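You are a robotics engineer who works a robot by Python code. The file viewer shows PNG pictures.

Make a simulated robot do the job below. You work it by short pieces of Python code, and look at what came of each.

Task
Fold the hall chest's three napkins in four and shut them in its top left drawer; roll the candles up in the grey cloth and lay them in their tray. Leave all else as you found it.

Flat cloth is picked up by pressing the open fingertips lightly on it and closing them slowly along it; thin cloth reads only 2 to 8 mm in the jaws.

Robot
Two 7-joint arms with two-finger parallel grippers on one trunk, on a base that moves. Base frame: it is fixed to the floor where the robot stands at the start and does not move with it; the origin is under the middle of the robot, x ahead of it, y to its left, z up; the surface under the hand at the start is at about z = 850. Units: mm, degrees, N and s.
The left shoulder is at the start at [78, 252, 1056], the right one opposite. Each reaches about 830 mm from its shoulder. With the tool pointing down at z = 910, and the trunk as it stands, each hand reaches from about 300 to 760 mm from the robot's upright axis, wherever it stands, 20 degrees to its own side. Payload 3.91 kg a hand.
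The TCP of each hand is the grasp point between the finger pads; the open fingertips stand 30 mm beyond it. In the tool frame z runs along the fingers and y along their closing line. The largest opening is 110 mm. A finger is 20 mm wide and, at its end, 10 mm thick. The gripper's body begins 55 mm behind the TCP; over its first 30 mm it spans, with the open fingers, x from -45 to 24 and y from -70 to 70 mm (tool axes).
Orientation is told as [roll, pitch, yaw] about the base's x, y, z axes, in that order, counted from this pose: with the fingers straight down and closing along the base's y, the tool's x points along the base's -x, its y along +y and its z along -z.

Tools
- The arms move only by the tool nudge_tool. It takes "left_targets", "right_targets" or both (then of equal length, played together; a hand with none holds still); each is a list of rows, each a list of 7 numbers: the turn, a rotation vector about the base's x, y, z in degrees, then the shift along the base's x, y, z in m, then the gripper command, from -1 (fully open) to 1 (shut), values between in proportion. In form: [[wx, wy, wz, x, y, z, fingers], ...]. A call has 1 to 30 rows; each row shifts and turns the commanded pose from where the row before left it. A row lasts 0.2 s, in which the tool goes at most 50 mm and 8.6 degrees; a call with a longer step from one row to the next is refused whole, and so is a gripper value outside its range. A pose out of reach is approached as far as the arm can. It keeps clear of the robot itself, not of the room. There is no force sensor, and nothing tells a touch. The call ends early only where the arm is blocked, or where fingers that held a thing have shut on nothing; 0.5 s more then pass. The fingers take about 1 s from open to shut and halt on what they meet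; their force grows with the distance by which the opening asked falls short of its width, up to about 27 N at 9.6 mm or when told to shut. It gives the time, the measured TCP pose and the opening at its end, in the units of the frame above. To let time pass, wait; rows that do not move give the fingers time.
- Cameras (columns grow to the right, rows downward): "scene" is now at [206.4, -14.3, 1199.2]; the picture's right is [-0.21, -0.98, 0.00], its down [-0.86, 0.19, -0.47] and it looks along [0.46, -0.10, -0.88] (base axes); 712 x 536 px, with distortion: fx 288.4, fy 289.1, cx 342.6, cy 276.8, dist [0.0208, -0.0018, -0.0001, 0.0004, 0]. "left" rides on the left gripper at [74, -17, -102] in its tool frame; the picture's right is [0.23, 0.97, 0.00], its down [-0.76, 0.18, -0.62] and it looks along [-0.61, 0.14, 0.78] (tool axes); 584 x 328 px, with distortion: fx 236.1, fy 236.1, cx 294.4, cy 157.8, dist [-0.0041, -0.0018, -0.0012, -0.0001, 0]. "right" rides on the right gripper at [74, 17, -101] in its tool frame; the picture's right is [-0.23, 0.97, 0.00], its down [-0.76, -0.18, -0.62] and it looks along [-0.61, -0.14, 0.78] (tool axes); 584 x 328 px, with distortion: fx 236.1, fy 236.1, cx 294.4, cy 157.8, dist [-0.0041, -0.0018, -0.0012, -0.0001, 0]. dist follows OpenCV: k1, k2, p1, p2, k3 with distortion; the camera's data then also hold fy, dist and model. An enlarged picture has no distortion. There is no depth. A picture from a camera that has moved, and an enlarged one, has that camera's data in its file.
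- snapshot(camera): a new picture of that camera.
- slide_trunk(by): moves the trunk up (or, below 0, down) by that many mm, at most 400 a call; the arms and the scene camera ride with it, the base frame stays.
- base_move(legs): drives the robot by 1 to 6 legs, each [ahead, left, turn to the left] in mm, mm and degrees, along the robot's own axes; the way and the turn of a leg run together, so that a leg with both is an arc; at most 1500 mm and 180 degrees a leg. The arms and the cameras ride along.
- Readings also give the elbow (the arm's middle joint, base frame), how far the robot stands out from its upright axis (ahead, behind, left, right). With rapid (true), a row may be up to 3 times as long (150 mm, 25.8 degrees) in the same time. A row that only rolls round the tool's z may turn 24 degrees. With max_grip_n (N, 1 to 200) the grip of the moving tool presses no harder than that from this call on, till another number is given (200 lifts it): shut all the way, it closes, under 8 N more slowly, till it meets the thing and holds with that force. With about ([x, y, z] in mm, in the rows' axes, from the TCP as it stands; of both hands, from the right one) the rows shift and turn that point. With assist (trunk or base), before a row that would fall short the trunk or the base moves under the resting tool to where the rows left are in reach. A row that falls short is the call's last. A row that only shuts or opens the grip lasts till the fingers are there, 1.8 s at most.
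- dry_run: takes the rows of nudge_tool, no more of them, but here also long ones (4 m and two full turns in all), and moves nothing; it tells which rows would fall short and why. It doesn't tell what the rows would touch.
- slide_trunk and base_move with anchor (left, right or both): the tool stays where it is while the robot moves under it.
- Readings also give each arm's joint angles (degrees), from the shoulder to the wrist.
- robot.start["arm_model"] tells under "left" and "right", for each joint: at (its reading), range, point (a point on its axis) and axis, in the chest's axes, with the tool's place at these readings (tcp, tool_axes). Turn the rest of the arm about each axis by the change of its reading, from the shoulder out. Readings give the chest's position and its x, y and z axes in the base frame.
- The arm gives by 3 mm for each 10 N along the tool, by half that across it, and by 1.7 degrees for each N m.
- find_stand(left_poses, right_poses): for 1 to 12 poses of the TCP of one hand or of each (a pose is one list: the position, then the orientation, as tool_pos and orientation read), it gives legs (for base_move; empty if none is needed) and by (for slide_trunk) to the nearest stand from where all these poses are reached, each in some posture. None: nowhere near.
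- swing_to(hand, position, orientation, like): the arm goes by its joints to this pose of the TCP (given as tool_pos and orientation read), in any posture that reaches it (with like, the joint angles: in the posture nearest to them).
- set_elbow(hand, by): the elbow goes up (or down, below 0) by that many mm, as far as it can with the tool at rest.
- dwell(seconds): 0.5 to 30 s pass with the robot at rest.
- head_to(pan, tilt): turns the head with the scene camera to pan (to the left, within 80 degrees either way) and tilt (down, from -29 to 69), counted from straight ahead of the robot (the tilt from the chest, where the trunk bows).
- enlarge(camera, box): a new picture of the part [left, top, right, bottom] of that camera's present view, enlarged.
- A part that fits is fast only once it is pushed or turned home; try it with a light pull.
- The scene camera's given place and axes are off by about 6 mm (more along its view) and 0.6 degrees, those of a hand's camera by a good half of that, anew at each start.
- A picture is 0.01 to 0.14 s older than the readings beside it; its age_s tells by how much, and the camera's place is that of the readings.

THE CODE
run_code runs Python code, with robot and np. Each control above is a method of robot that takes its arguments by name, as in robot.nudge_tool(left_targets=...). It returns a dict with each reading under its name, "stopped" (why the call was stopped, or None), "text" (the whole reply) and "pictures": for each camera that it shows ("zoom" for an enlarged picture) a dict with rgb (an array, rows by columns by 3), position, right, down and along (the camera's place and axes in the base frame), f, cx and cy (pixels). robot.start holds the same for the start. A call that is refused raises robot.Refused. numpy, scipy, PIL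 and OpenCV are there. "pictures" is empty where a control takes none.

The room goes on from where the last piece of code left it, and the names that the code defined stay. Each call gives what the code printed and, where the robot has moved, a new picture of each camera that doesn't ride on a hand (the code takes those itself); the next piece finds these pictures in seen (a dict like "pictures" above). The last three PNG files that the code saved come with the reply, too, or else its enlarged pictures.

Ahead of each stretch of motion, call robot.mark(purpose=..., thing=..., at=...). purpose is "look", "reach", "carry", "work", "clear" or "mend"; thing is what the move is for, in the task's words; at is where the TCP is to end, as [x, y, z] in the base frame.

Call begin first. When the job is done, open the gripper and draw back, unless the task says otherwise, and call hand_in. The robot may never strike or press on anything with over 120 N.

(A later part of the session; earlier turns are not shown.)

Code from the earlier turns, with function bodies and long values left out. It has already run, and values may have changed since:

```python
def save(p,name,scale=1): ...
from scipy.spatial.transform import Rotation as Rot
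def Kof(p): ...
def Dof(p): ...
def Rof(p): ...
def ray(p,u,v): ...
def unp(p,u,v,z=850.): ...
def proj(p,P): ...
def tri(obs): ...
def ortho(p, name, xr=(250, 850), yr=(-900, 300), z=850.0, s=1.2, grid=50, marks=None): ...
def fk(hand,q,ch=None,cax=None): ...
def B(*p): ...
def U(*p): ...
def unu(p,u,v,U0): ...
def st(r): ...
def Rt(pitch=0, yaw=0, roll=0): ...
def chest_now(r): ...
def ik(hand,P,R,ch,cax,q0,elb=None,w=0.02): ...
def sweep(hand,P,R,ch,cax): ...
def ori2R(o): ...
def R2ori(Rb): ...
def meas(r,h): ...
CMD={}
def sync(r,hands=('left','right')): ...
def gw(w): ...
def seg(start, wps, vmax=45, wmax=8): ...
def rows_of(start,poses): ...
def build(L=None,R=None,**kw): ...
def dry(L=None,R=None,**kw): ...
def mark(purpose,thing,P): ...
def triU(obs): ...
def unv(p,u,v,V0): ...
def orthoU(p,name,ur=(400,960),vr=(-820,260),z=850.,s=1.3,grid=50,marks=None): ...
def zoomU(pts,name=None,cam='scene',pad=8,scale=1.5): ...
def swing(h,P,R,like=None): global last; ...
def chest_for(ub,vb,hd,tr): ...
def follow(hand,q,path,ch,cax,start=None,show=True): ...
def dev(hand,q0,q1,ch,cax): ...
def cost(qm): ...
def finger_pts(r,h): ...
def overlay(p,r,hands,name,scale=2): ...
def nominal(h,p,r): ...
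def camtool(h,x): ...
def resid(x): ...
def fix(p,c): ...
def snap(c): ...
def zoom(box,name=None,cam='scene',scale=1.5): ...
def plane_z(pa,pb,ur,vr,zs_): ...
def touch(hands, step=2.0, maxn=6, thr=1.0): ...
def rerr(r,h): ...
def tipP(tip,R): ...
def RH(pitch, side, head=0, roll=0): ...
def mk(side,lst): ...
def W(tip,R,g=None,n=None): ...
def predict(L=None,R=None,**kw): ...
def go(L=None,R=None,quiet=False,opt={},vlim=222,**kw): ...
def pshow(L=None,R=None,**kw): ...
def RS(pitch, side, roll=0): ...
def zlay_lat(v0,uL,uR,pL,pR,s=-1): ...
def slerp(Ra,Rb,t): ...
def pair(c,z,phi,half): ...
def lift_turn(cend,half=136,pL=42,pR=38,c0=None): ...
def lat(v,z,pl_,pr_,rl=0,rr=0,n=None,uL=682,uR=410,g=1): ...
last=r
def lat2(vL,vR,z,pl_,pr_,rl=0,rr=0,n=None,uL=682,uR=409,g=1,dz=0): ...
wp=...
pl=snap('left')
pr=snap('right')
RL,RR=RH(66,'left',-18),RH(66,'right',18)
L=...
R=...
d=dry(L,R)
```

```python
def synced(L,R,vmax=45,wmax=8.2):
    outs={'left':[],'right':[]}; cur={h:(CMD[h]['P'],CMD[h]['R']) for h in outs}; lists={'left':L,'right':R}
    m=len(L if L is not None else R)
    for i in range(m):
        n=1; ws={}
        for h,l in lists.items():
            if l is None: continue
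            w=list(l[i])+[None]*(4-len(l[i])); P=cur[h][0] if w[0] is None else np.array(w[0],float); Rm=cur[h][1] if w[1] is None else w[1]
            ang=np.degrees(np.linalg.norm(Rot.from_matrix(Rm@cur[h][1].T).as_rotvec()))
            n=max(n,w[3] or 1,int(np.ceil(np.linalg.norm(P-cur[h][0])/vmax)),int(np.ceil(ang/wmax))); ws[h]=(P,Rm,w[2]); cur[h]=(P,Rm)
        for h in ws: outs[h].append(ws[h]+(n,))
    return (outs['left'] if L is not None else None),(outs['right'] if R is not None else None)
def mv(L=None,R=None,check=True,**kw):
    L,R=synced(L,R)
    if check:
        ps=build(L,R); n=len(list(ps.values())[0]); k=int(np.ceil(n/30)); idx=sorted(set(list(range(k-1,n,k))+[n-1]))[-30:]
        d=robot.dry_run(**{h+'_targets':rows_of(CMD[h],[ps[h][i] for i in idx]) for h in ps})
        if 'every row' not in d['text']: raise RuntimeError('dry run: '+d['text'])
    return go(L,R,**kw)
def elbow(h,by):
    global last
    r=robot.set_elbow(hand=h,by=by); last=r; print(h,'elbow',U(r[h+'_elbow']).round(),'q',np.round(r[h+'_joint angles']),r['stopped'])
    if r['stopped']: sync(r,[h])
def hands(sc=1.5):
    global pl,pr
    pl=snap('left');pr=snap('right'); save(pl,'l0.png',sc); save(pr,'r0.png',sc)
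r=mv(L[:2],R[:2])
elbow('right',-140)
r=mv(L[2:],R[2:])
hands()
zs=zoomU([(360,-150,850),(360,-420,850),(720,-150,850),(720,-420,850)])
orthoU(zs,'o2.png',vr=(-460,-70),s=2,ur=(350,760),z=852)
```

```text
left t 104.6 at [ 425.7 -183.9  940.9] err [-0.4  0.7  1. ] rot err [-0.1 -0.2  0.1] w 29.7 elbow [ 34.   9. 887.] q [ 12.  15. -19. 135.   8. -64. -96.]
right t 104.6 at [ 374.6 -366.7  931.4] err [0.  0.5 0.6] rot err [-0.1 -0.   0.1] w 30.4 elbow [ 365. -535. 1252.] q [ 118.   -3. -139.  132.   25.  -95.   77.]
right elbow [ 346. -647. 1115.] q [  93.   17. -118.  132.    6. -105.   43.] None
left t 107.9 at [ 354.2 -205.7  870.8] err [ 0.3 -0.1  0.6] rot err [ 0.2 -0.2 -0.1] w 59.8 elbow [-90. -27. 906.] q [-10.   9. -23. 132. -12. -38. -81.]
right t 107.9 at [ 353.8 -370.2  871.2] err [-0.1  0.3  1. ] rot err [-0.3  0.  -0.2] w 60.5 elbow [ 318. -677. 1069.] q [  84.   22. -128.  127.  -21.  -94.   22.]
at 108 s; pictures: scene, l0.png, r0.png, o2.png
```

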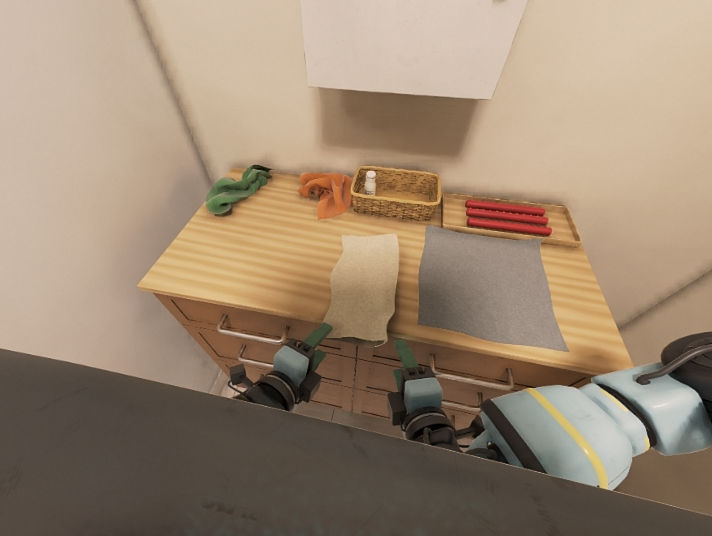

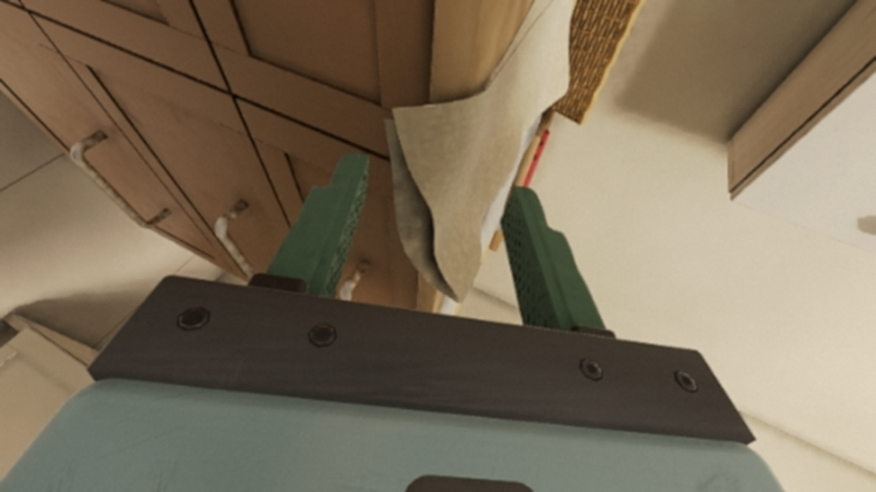

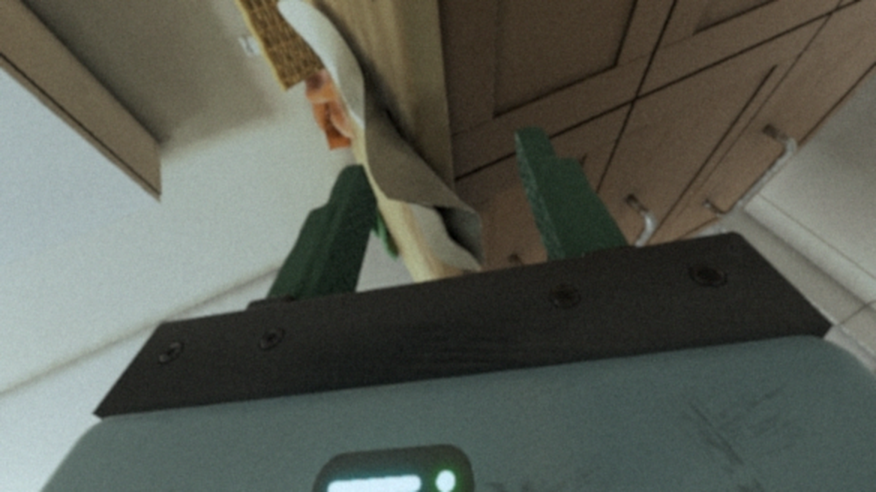

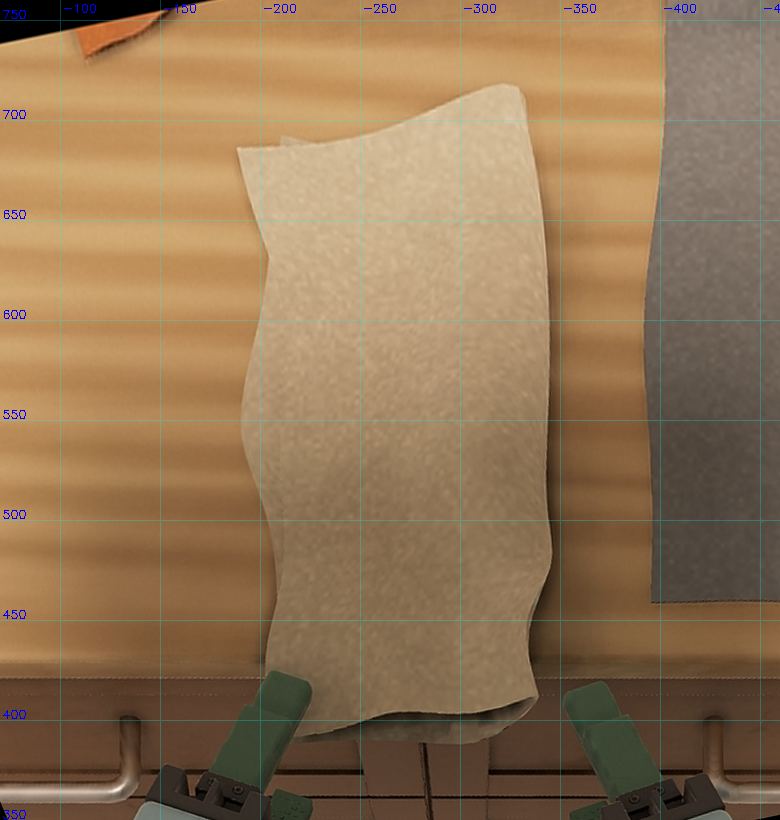

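```python
ps=snap('scene')
cs=proj(zs,B(412,-339,852))[0]
print('crease',triU([(pl,458/1.5,302/1.5),(pr,383/1.5,196/1.5)]),triU([(pr,383/1.5,196/1.5),(zs,*cs)]))
print('top corner',triU([(pl,392/1.5,107/1.5),(pr,481/1.5,270/1.5)]), unv(pl,392/1.5,107/1.5,-203).round(1),'bottom',unv(pl,386/1.5,119/1.5,-213).round(1))
print('bottom layer low point',unv(pr,478/1.5,215/1.5,-305).round(1))
zoom([220,50,380,220],'zl.png','left',1.5);zoom([220,70,370,200],'zr.png','right');
```

```text
crease (array([ 398. , -341.1,  879.3]), array([3., 3.])) (array([ 398.8, -338.2,  881.4]), array([1.9, 1.9]))
top corner (array([ 407.4, -204.5,  822.2]), array([2.1, 2.1])) [ 404.5 -203.   821.4] bottom [ 406.9 -213.   816.4]
bottom layer low point [ 391.  -305.   835.8]
at 108 s; pictures: zl.png, zr.png
```

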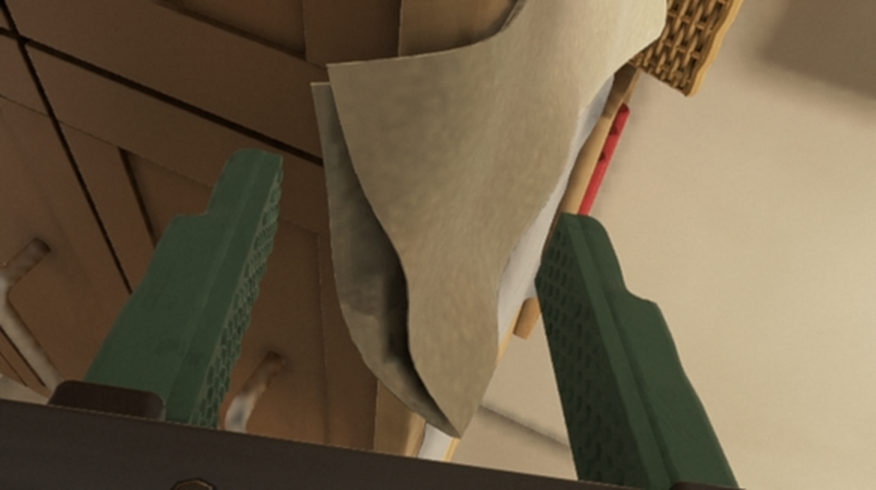

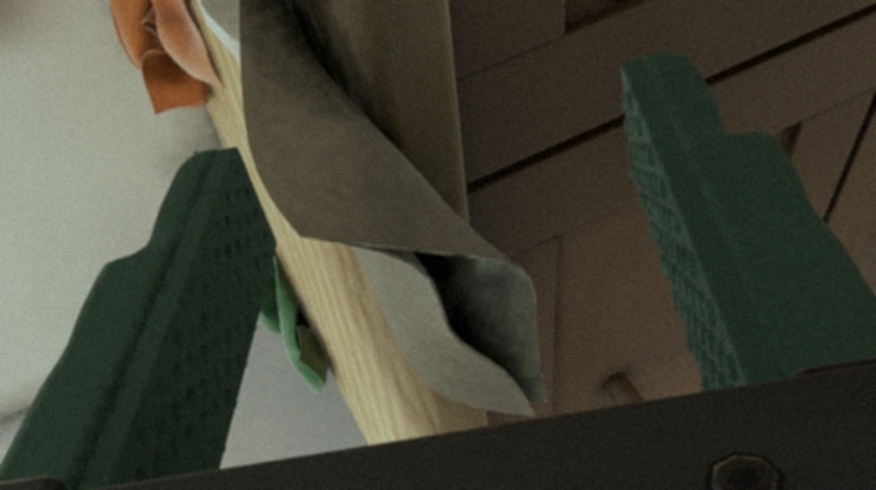

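```python
RL,RR=RH(72,'left',-16),RH(68,'right',16)
mark('work','beige napkin',(390,-221,860))
r=mv([W((385,-219,846),RL,gw(90),2),W((425,-230,846),RL,gw(90),3)],[W((382,-340,859),RR,gw(80),2),W((421,-328,859),RR,gw(80),3)])
zoom([170,40,430,200],'zl.png','left');zoom([170,40,430,200],'zr.png','right');
```

```text
left t 110.2 at [ 397.7 -222.3  855.7] err [ 0.2 -0.2  0.4] rot err [-0.1 -0.1  0. ] w 89.9 elbow [-44. -21. 892.] q [ -1.  10. -28. 121. -26. -31. -63.]
right t 110.2 at [ 394.4 -334.6  870.5] err [0.1 1.1 0.3] rot err [-0.2 -0.2  0.1] w 80.5 elbow [ 322. -650. 1062.] q [  83.   18. -122.  118.  -19.  -90.   21.]
at 110 s; pictures: scene, zl.png, zr.png
```

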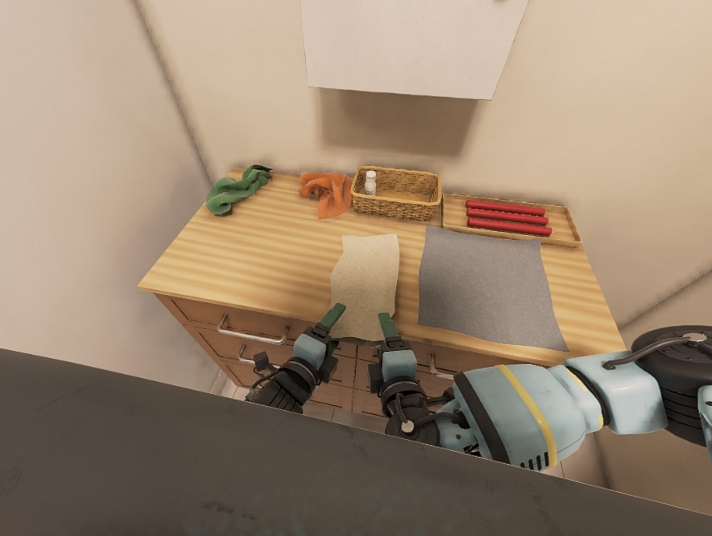

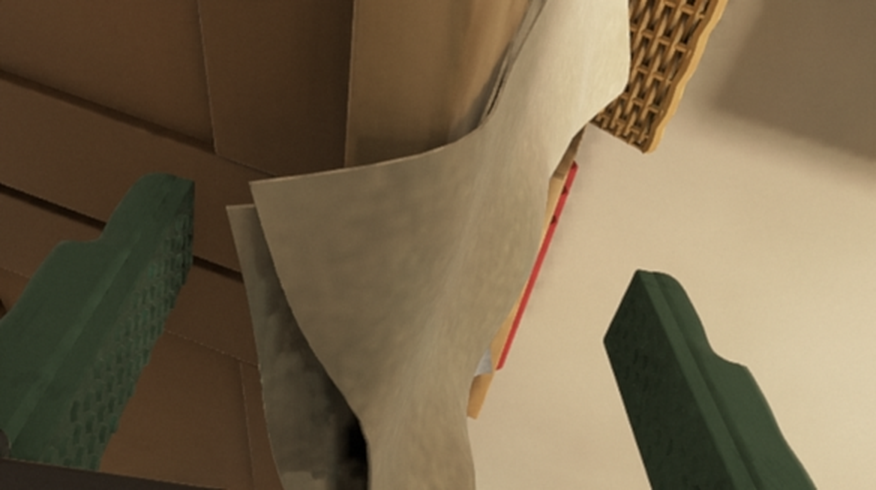

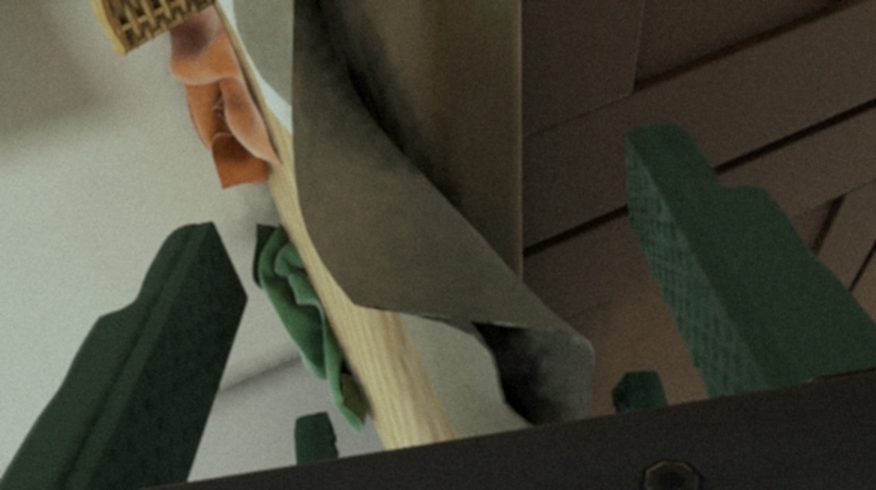

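```python
r=mv([W((427,-231,850),RL,gw(82),1),W((413,-228,857),RL,gw(56),3),W((415,-228,854),RL,gw(24),2),W((417,-229,852),RL,1,2),(None,None,1,1)],
     [W((421,-328,859),RR,gw(76),1),W((420,-329,859),RR,gw(54),3),W((420,-330,858),RR,gw(24),2),W((420,-331,857),RR,1,2),(None,None,1,1)])
zoom([170,40,430,200],'zl.png','left');zoom([170,40,430,200],'zr.png','right');
zs=zoomU([(360,-150,850),(360,-420,850),(720,-150,850),(720,-420,850)],'zs.png')
```

```text
left t 112.0 at [ 389.6 -221.3  862.5] err [ 0.  -0.1  1.2] rot err [-0.2 -0.3  0. ] w 2.4 elbow [-52. -18. 894.] q [ -3.  11. -28. 123. -26. -31. -63.]
right t 112.0 at [ 393.9 -337.6  868.4] err [0.6 1.1 0.2] rot err [-0.1 -0.2  0. ] w 3.1 elbow [ 321. -653. 1061.] q [  82.   18. -122.  118.  -19.  -90.   21.]
at 112 s; pictures: scene, zl.png, zr.png, zs.png
```

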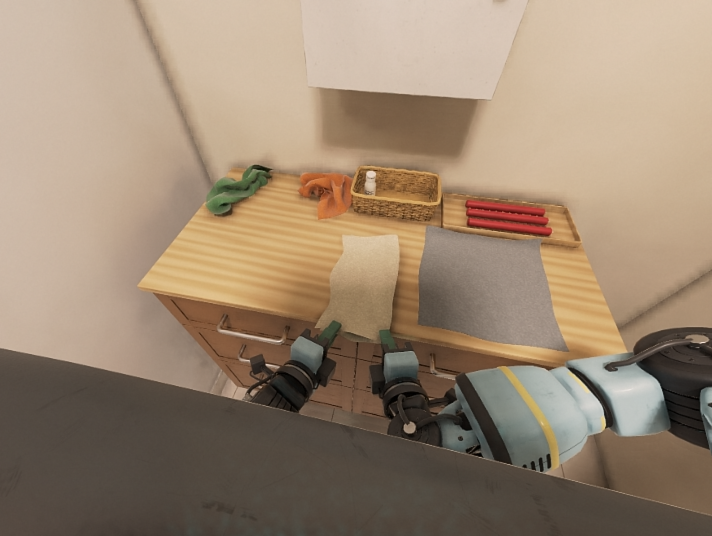

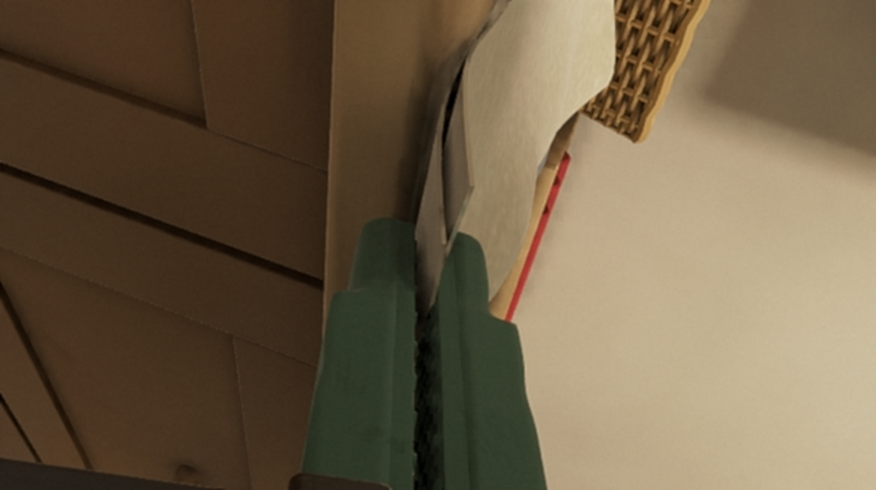

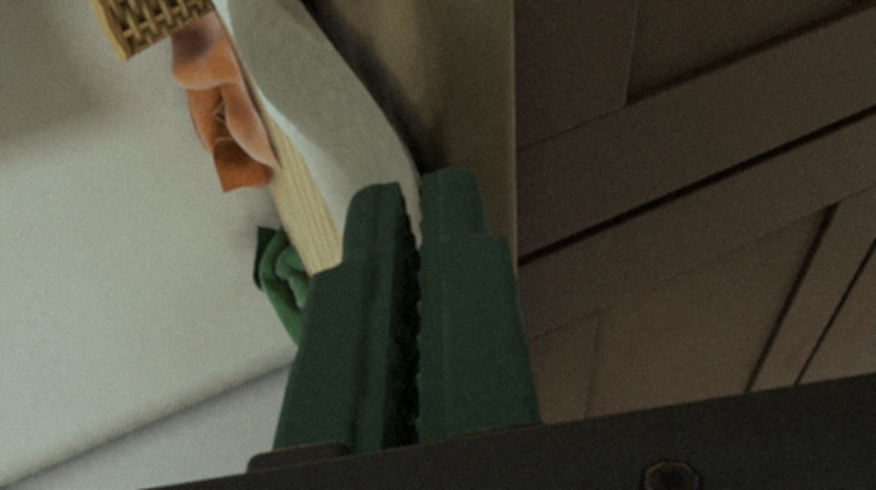

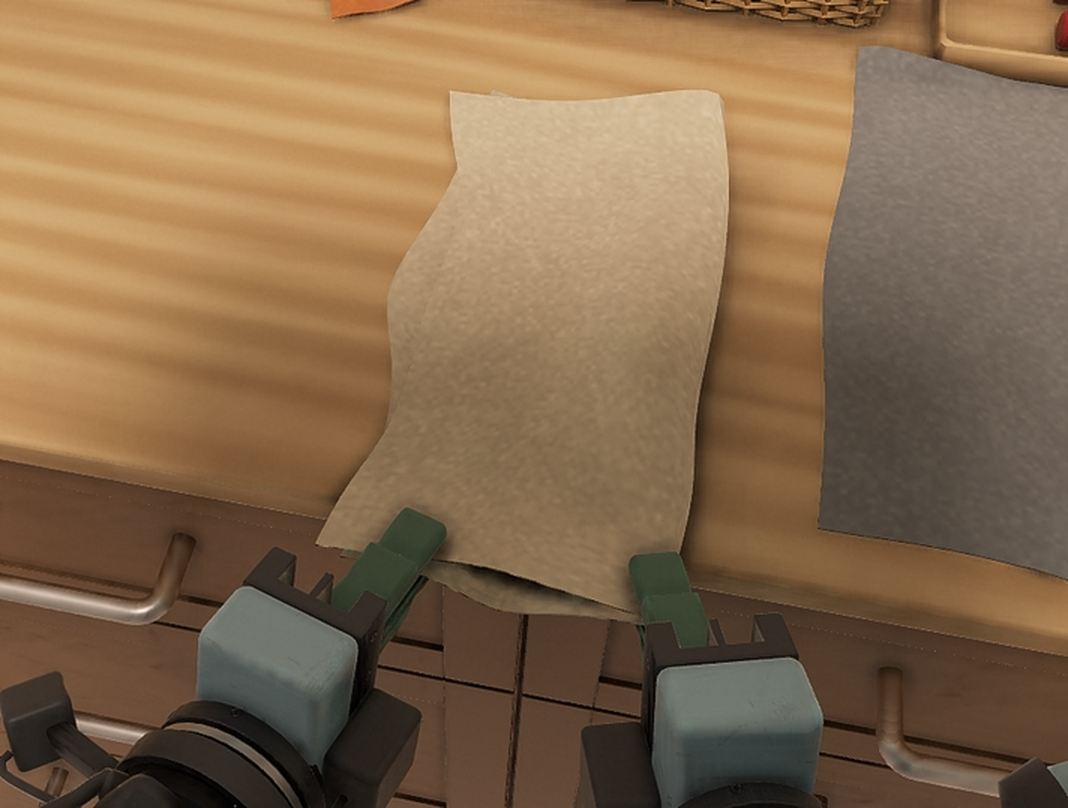

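```python
def Ry(a): return Rot.from_euler('y',a,degrees=True).as_matrix()
def tipnow(h): return CMD[h]['P']+CMD[h]['R'][:,2]*30
def base(a,l,t=0,**kw):
    global last
    r=robot.base_move(legs=[[a,l,t]],**kw); last=r; sync(r); print('base',r['stopped'],U([*r['robot x, y, heading'][:2],0]).round(1),r['robot x, y, heading'][2],'tips',tipnow('left').round(1),tipnow('right').round(1),'w',r['left_gripper_width'],r['right_gripper_width'])
mark('work','beige napkin',(510,-229,895))
RL0,RR0=CMD['left']['R'].copy(),CMD['right']['R'].copy()
r=mv([W((414,-229,864),RL0,1,1)],[W((417,-333,866),RR0,1,1)],quiet=True)
base(-148,-8)
zs=zoomU([(260,-150,850),(260,-420,850),(620,-150,850),(620,-420,850)],'zs.png')
orthoU(zs,'o2.png',vr=(-460,-70),s=2,ur=(250,660),z=851)
```

```text
base None [-149.3 -328.4    0. ] -5.3 tips [ 266.7 -235.9  864. ] [ 270.5 -338.8  866.3] w 2.4 2.1
at 115 s; pictures: scene, zs.png, o2.png
```

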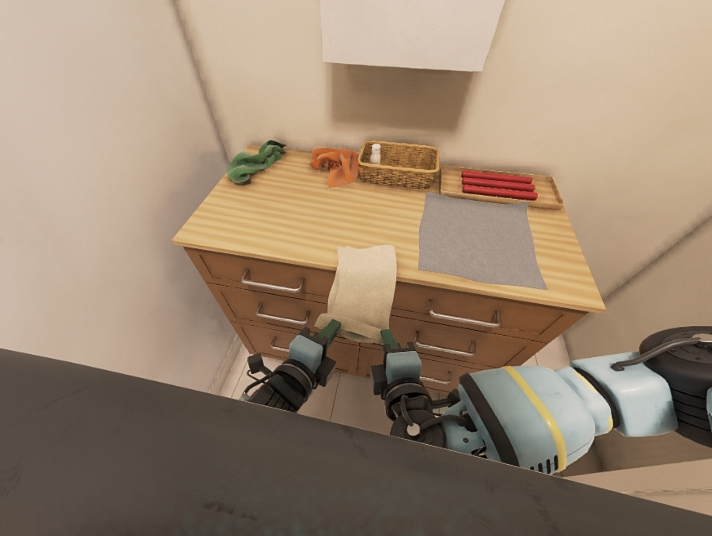

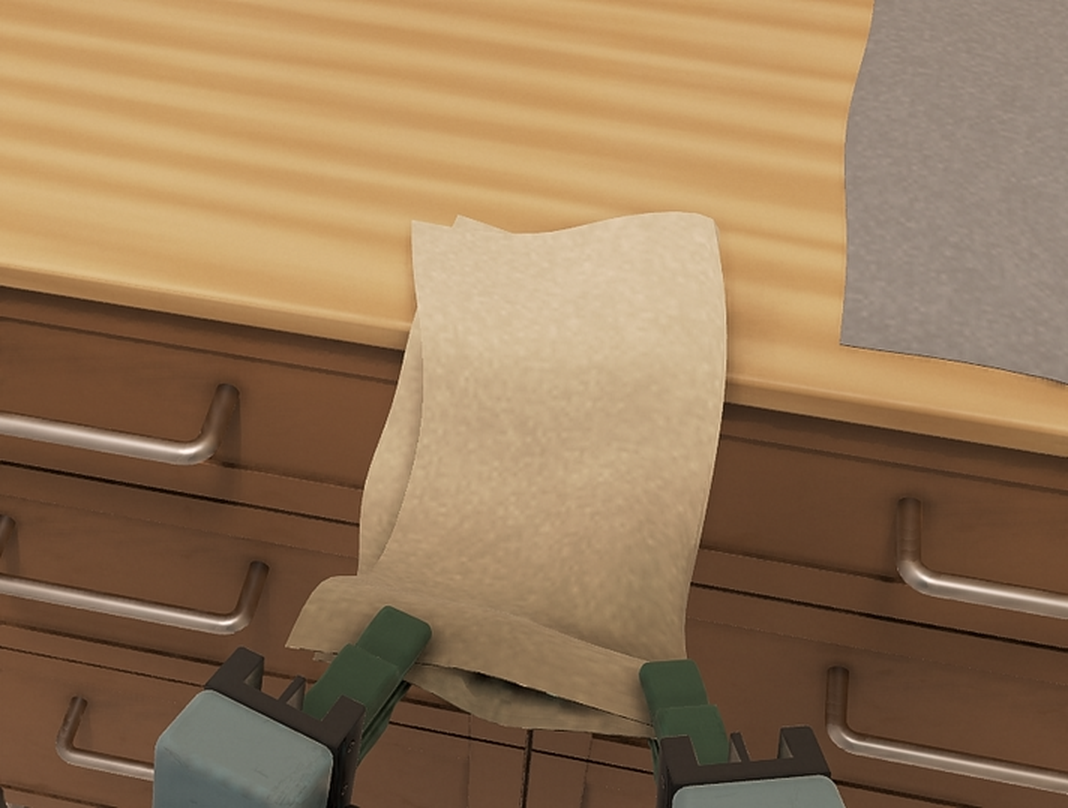

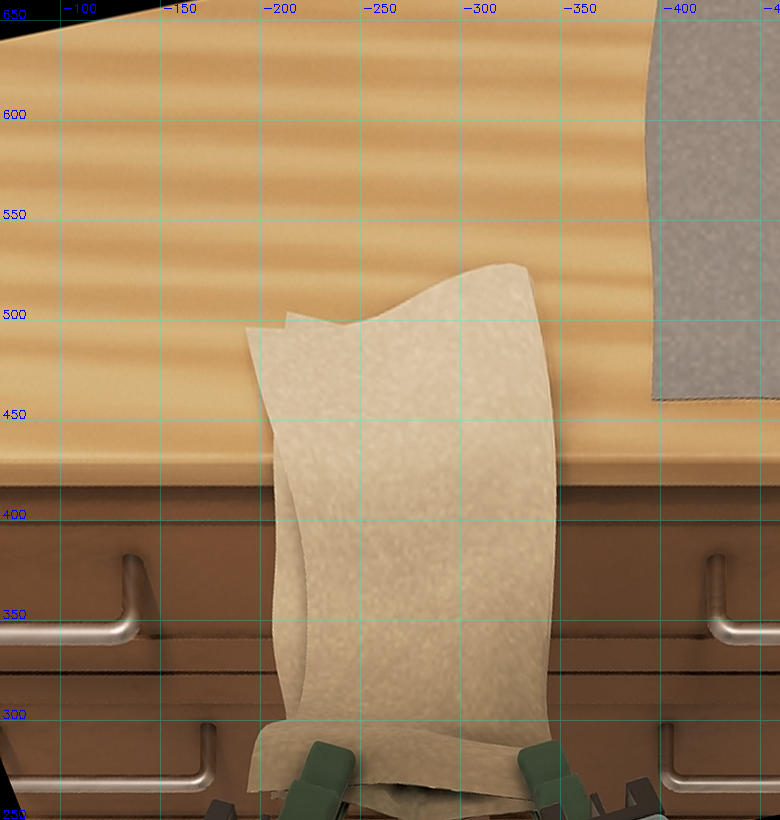

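```python
RL0,RR0=CMD['left']['R'].copy(),CMD['right']['R'].copy()
vL,vR=-250,-354
r=mv([W((305,-240,960),RL0,1),W((385,vL,1115),Ry(6)@RL0,1,5)],[W((308,-344,962),RR0,1),W((387,vR,1115),Ry(2)@RR0,1,5)])
hands()
zs=zoomU([(380,-180,1130),(380,-420,1130),(380,-180,800),(380,-420,800),(520,-300,850)],'zs.png')
```

```text
left t 117.0 at [ 358.2 -242.2 1127.2] err [-0.5 -0.1  0.1] rot err [-0.2  0.1  0. ] w 2.4 elbow [ 75. -93. 936.] q [ 47.  -1. -24. 130.  -0. -92. -76.]
right t 117.0 at [ 359.9 -362.  1127.6] err [-0.8 -0.3  0.5] rot err [ 0.1 -0.1  0.1] w 2.1 elbow [ 190. -718. 1236.] q [113.  30. -97. 125.  24. -77.   2.]
at 119 s; pictures: scene, l0.png, r0.png, zs.png
```

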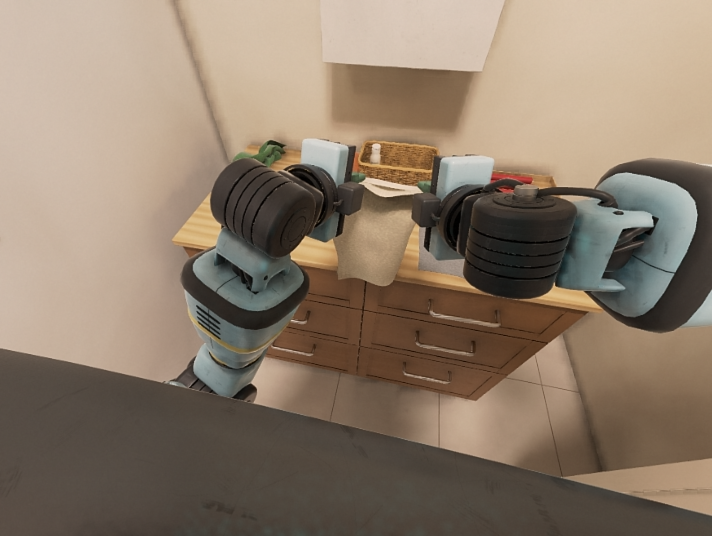

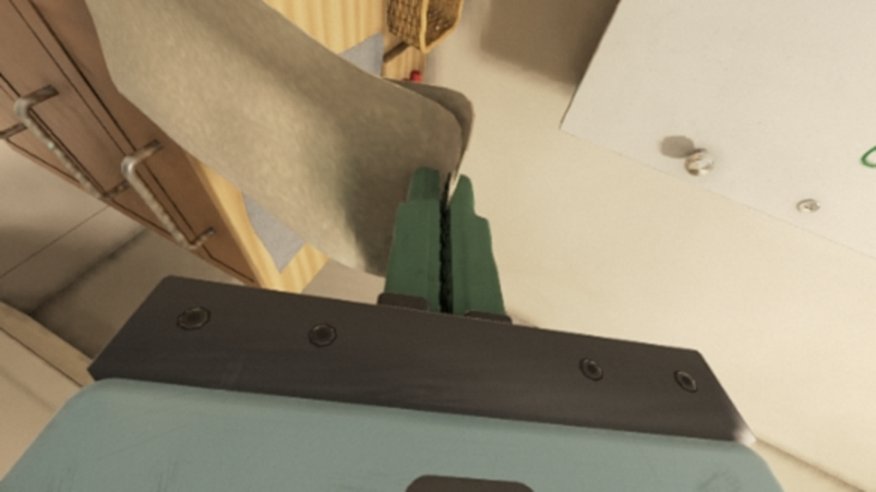

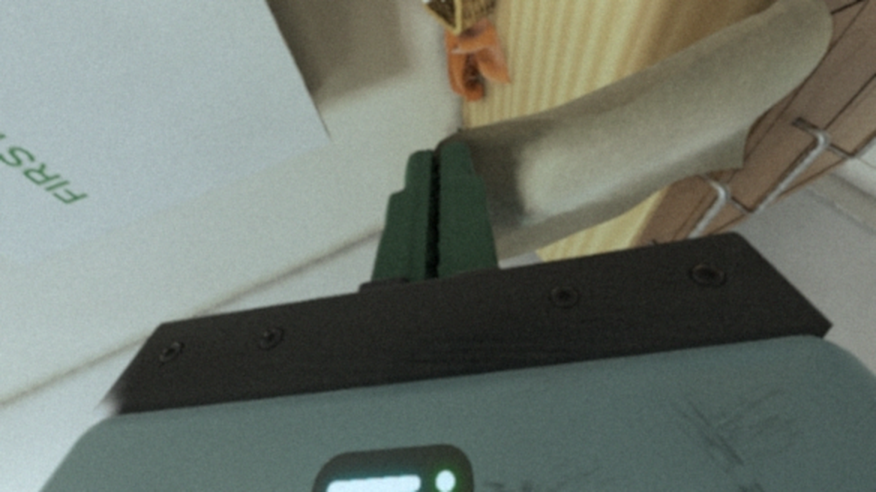

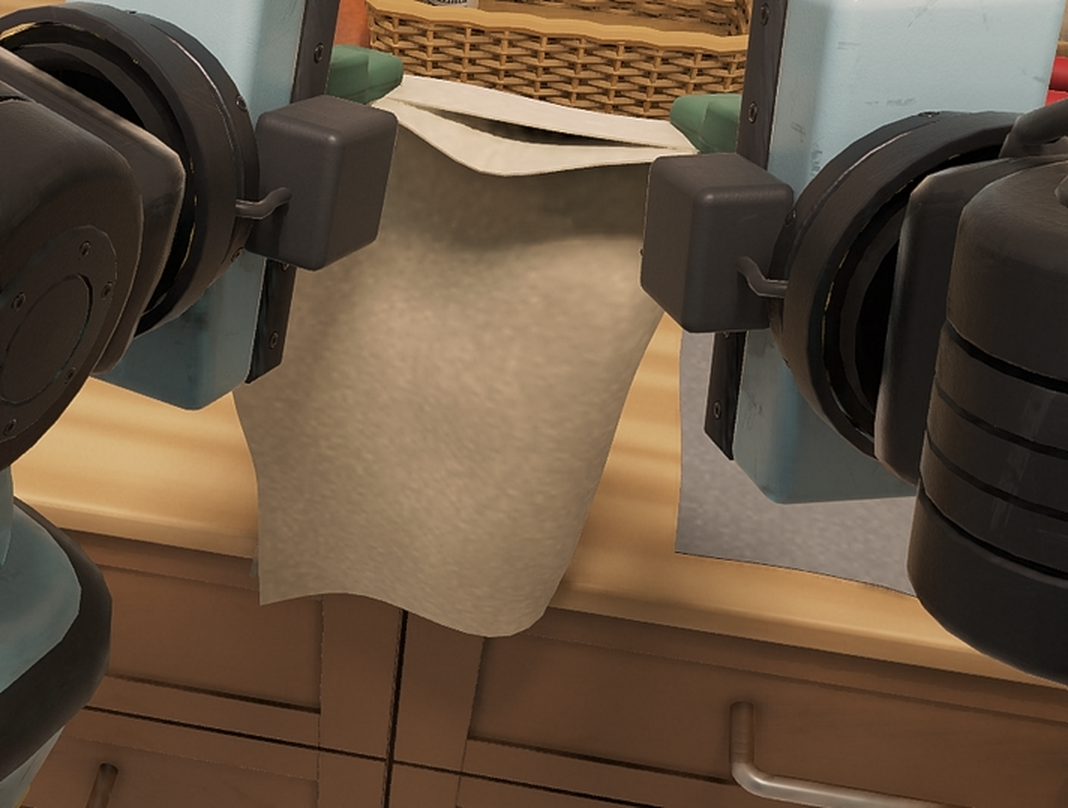

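```python
vL,vR=-262,-366
def two(u,z,a,n=None,dzR=0,g=1,duR=2): return W((u,vL,z),Ry(a+4)@RL0,g,n),W((u+duR,vR,z+dzR),Ry(a)@RR0,g,n)
wp=[two(388,1065,4,2),two(470,1055,8,3),two(560,1005,14,4),two(592,965,18,2)]
r=mv([w[0] for w in wp],[w[1] for w in wp])
hands()
zs=zoomU([(370,-200,850),(370,-420,850),(620,-200,850),(620,-420,850)],'zs.png')
```

```text
left t 122.3 at [ 570.  -253.9  983.9] err [-0.1  0.2  0. ] rot err [-0.1 -0.3  0.1] w 2.4 elbow [ 153. -107. 1009.] q [ 65.  -4. -18.  67.  11. -62. -81.]
right t 122.3 at [ 570.7 -374.   984.6] err [-1.3 -0.3  0.7] rot err [ 0.2 -0.3  0.2] w 2.1 elbow [ 215. -632. 1179.] q [ 103.   14. -103.   64.   50.  -36.  -28.]
at 122 s; pictures: scene, l0.png, r0.png, zs.png
```

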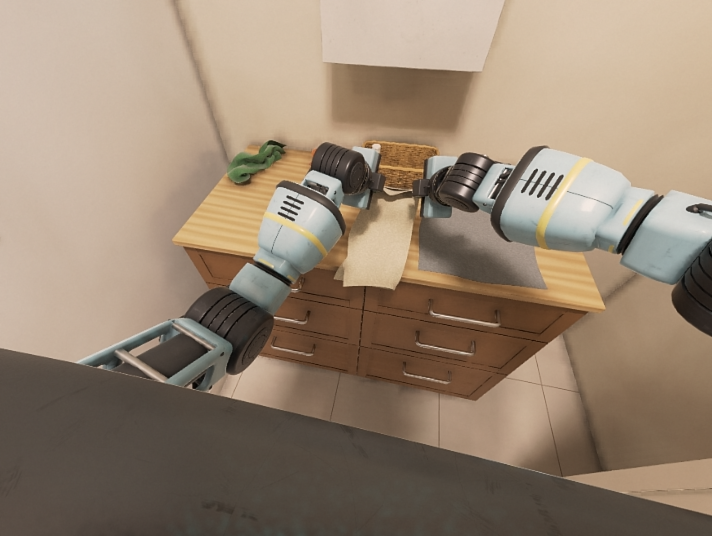

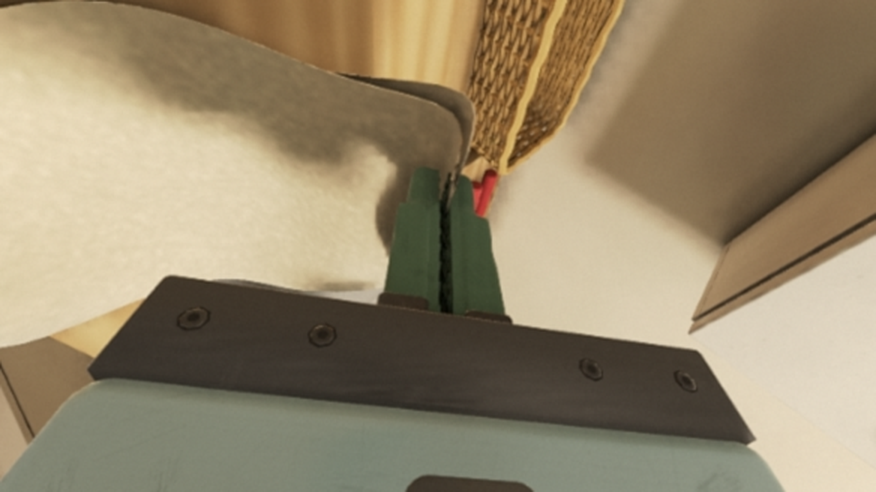

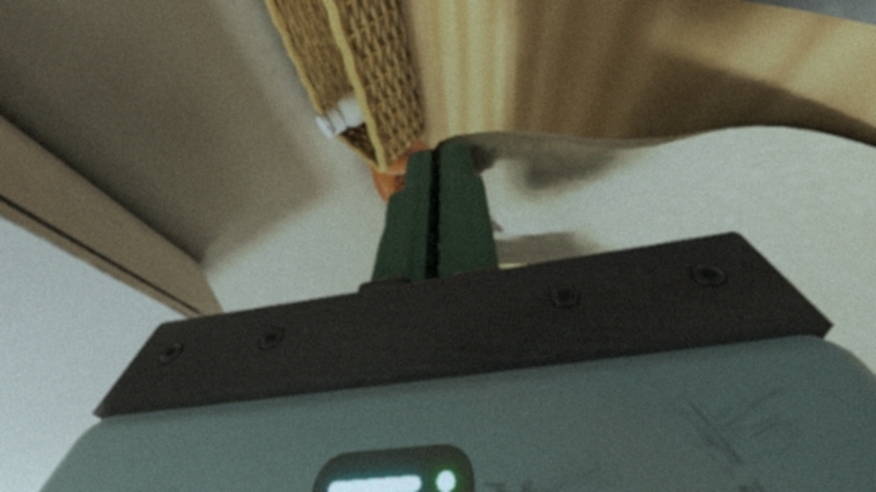

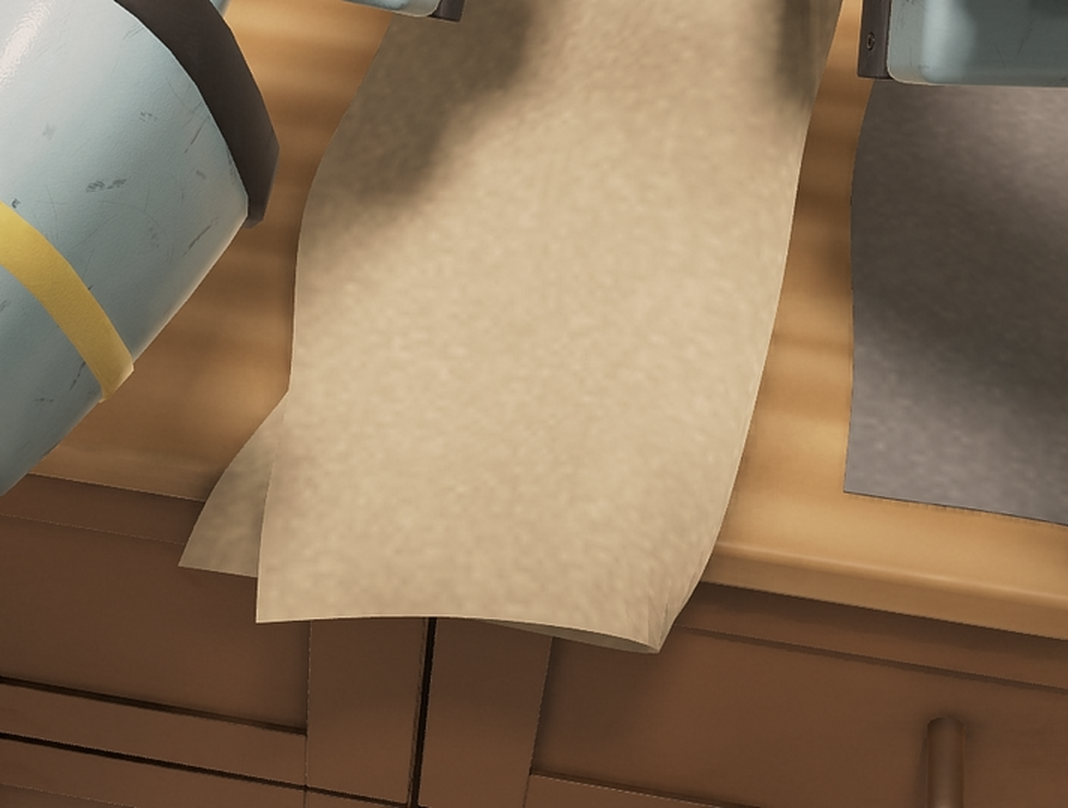

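```python
print([U(unp(zs,u/1.5,v/1.5,850)).round() for u,v in [(179,567),(257,622),(657,652)]])
wp=[two(620,968,20,2)]
r=mv([w[0] for w in wp],[w[1] for w in wp])
zs=zoomU([(370,-200,850),(370,-420,850),(620,-200,850),(620,-420,850)],'zs.png')
orthoU(zs,'o2.png',vr=(-460,-160),s=2.5,ur=(350,660),z=852)
```

```text
[array([ 392., -206.,  850.]), array([ 377., -232.,  850.]), array([ 390., -347.,  850.])]
left t 123.3 at [ 598.8 -254.1  987.9] err [0.1 0.  0.3] rot err [-0.  -0.3  0.2] w 2.4 elbow [ 175. -115. 1045.] q [ 72.  -5. -18.  54.  13. -58. -83.]
right t 123.3 at [ 599.5 -373.2  987.9] err [-1.2  0.5  0.2] rot err [-0.  -0.4  0.2] w 2.1 elbow [ 219. -598. 1177.] q [ 102.    8. -102.   50.   64.  -34.  -43.]
at 124 s; pictures: scene, zs.png, o2.png
```

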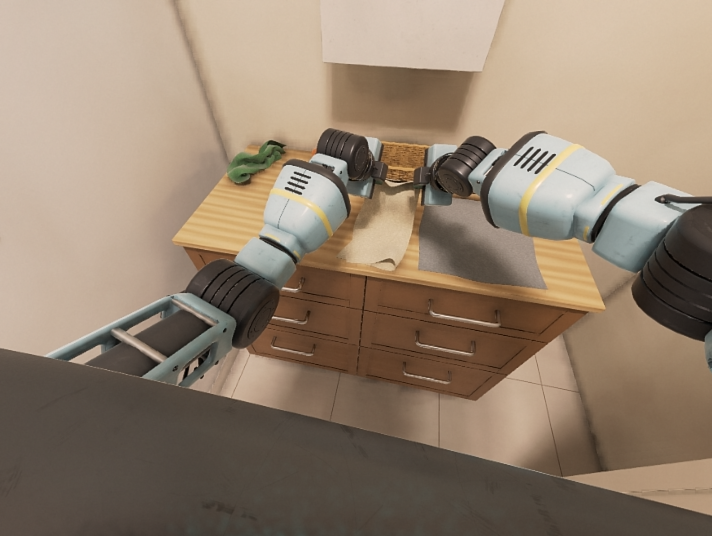

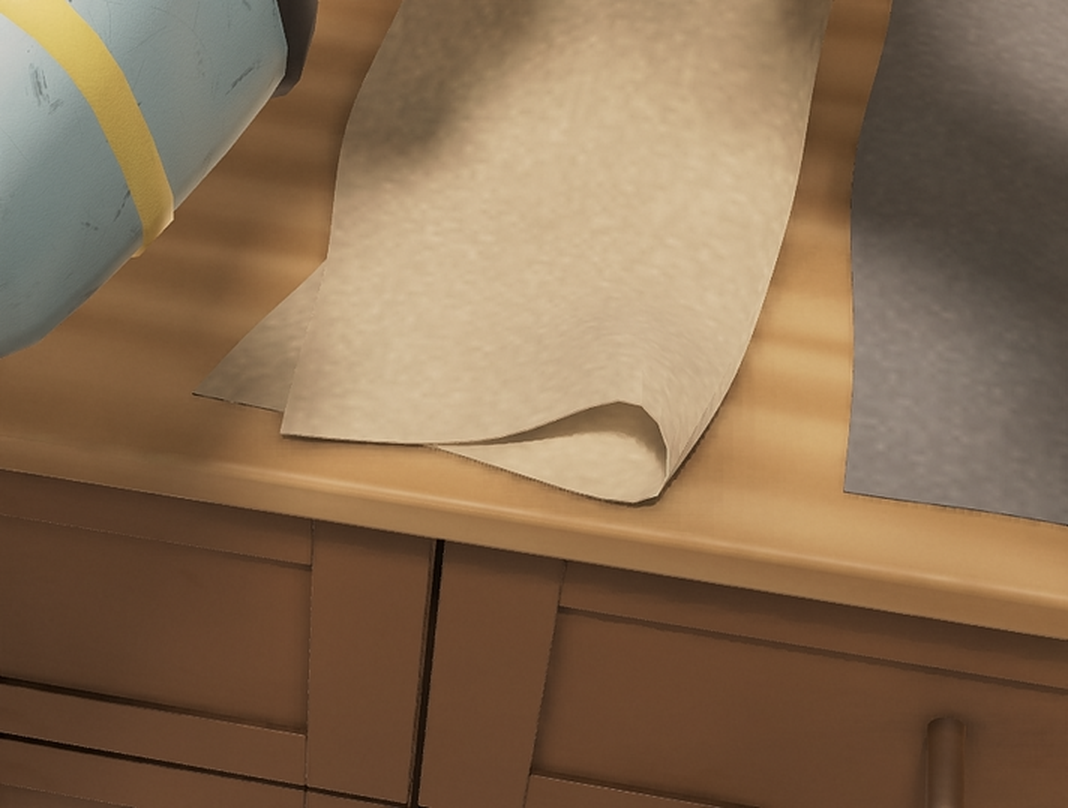

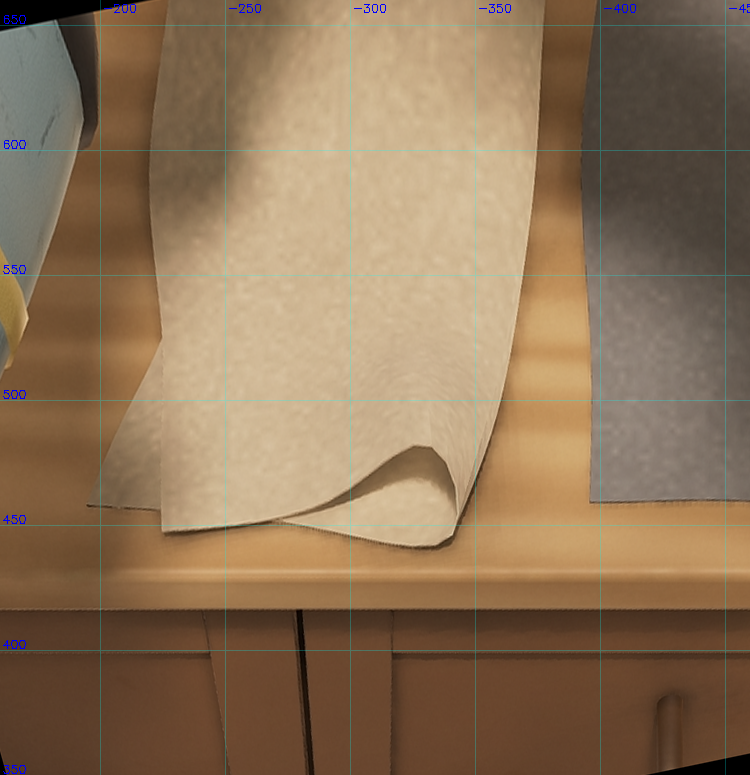

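```python
def two2(u,vl,z,a,n=None,dzR=0,g=1,duR=0): return W((u,vl,z),Ry(a+4)@RL0,g,n),W((u+duR,vl-104,z+dzR),Ry(a)@RR0,g,n)
wp=[two2(612,-260,945,21,1),two2(555,-252,945,22,2,4),two2(500,-243,915,23,3,8),two2(472,-239,872,23,3,11,duR=-4)]
mark('work','beige napkin',wp[-1][0][0])
r=mv([w[0] for w in wp],[w[1] for w in wp])
hands()
zs=zoomU([(400,-170,850),(400,-420,850),(640,-170,850),(640,-420,850)],'zs.png')
```

```text
left t 126.1 at [ 452.1 -230.5  893.2] err [0.4 0.6 0.5] rot err [-0.1 -0.2  0. ] w 2.8 elbow [ 52. -80. 921.] q [ 42.   1. -19.  93.   9. -69. -80.]
right t 126.1 at [ 446.4 -350.9  904.2] err [-1.3 -0.2  0.4] rot err [ 0.  -0.3 -0.2] w 2.1 elbow [ 202. -665. 1142.] q [  96.   20. -106.   89.   30.  -50.   -4.]
at 126 s; pictures: scene, l0.png, r0.png, zs.png
```

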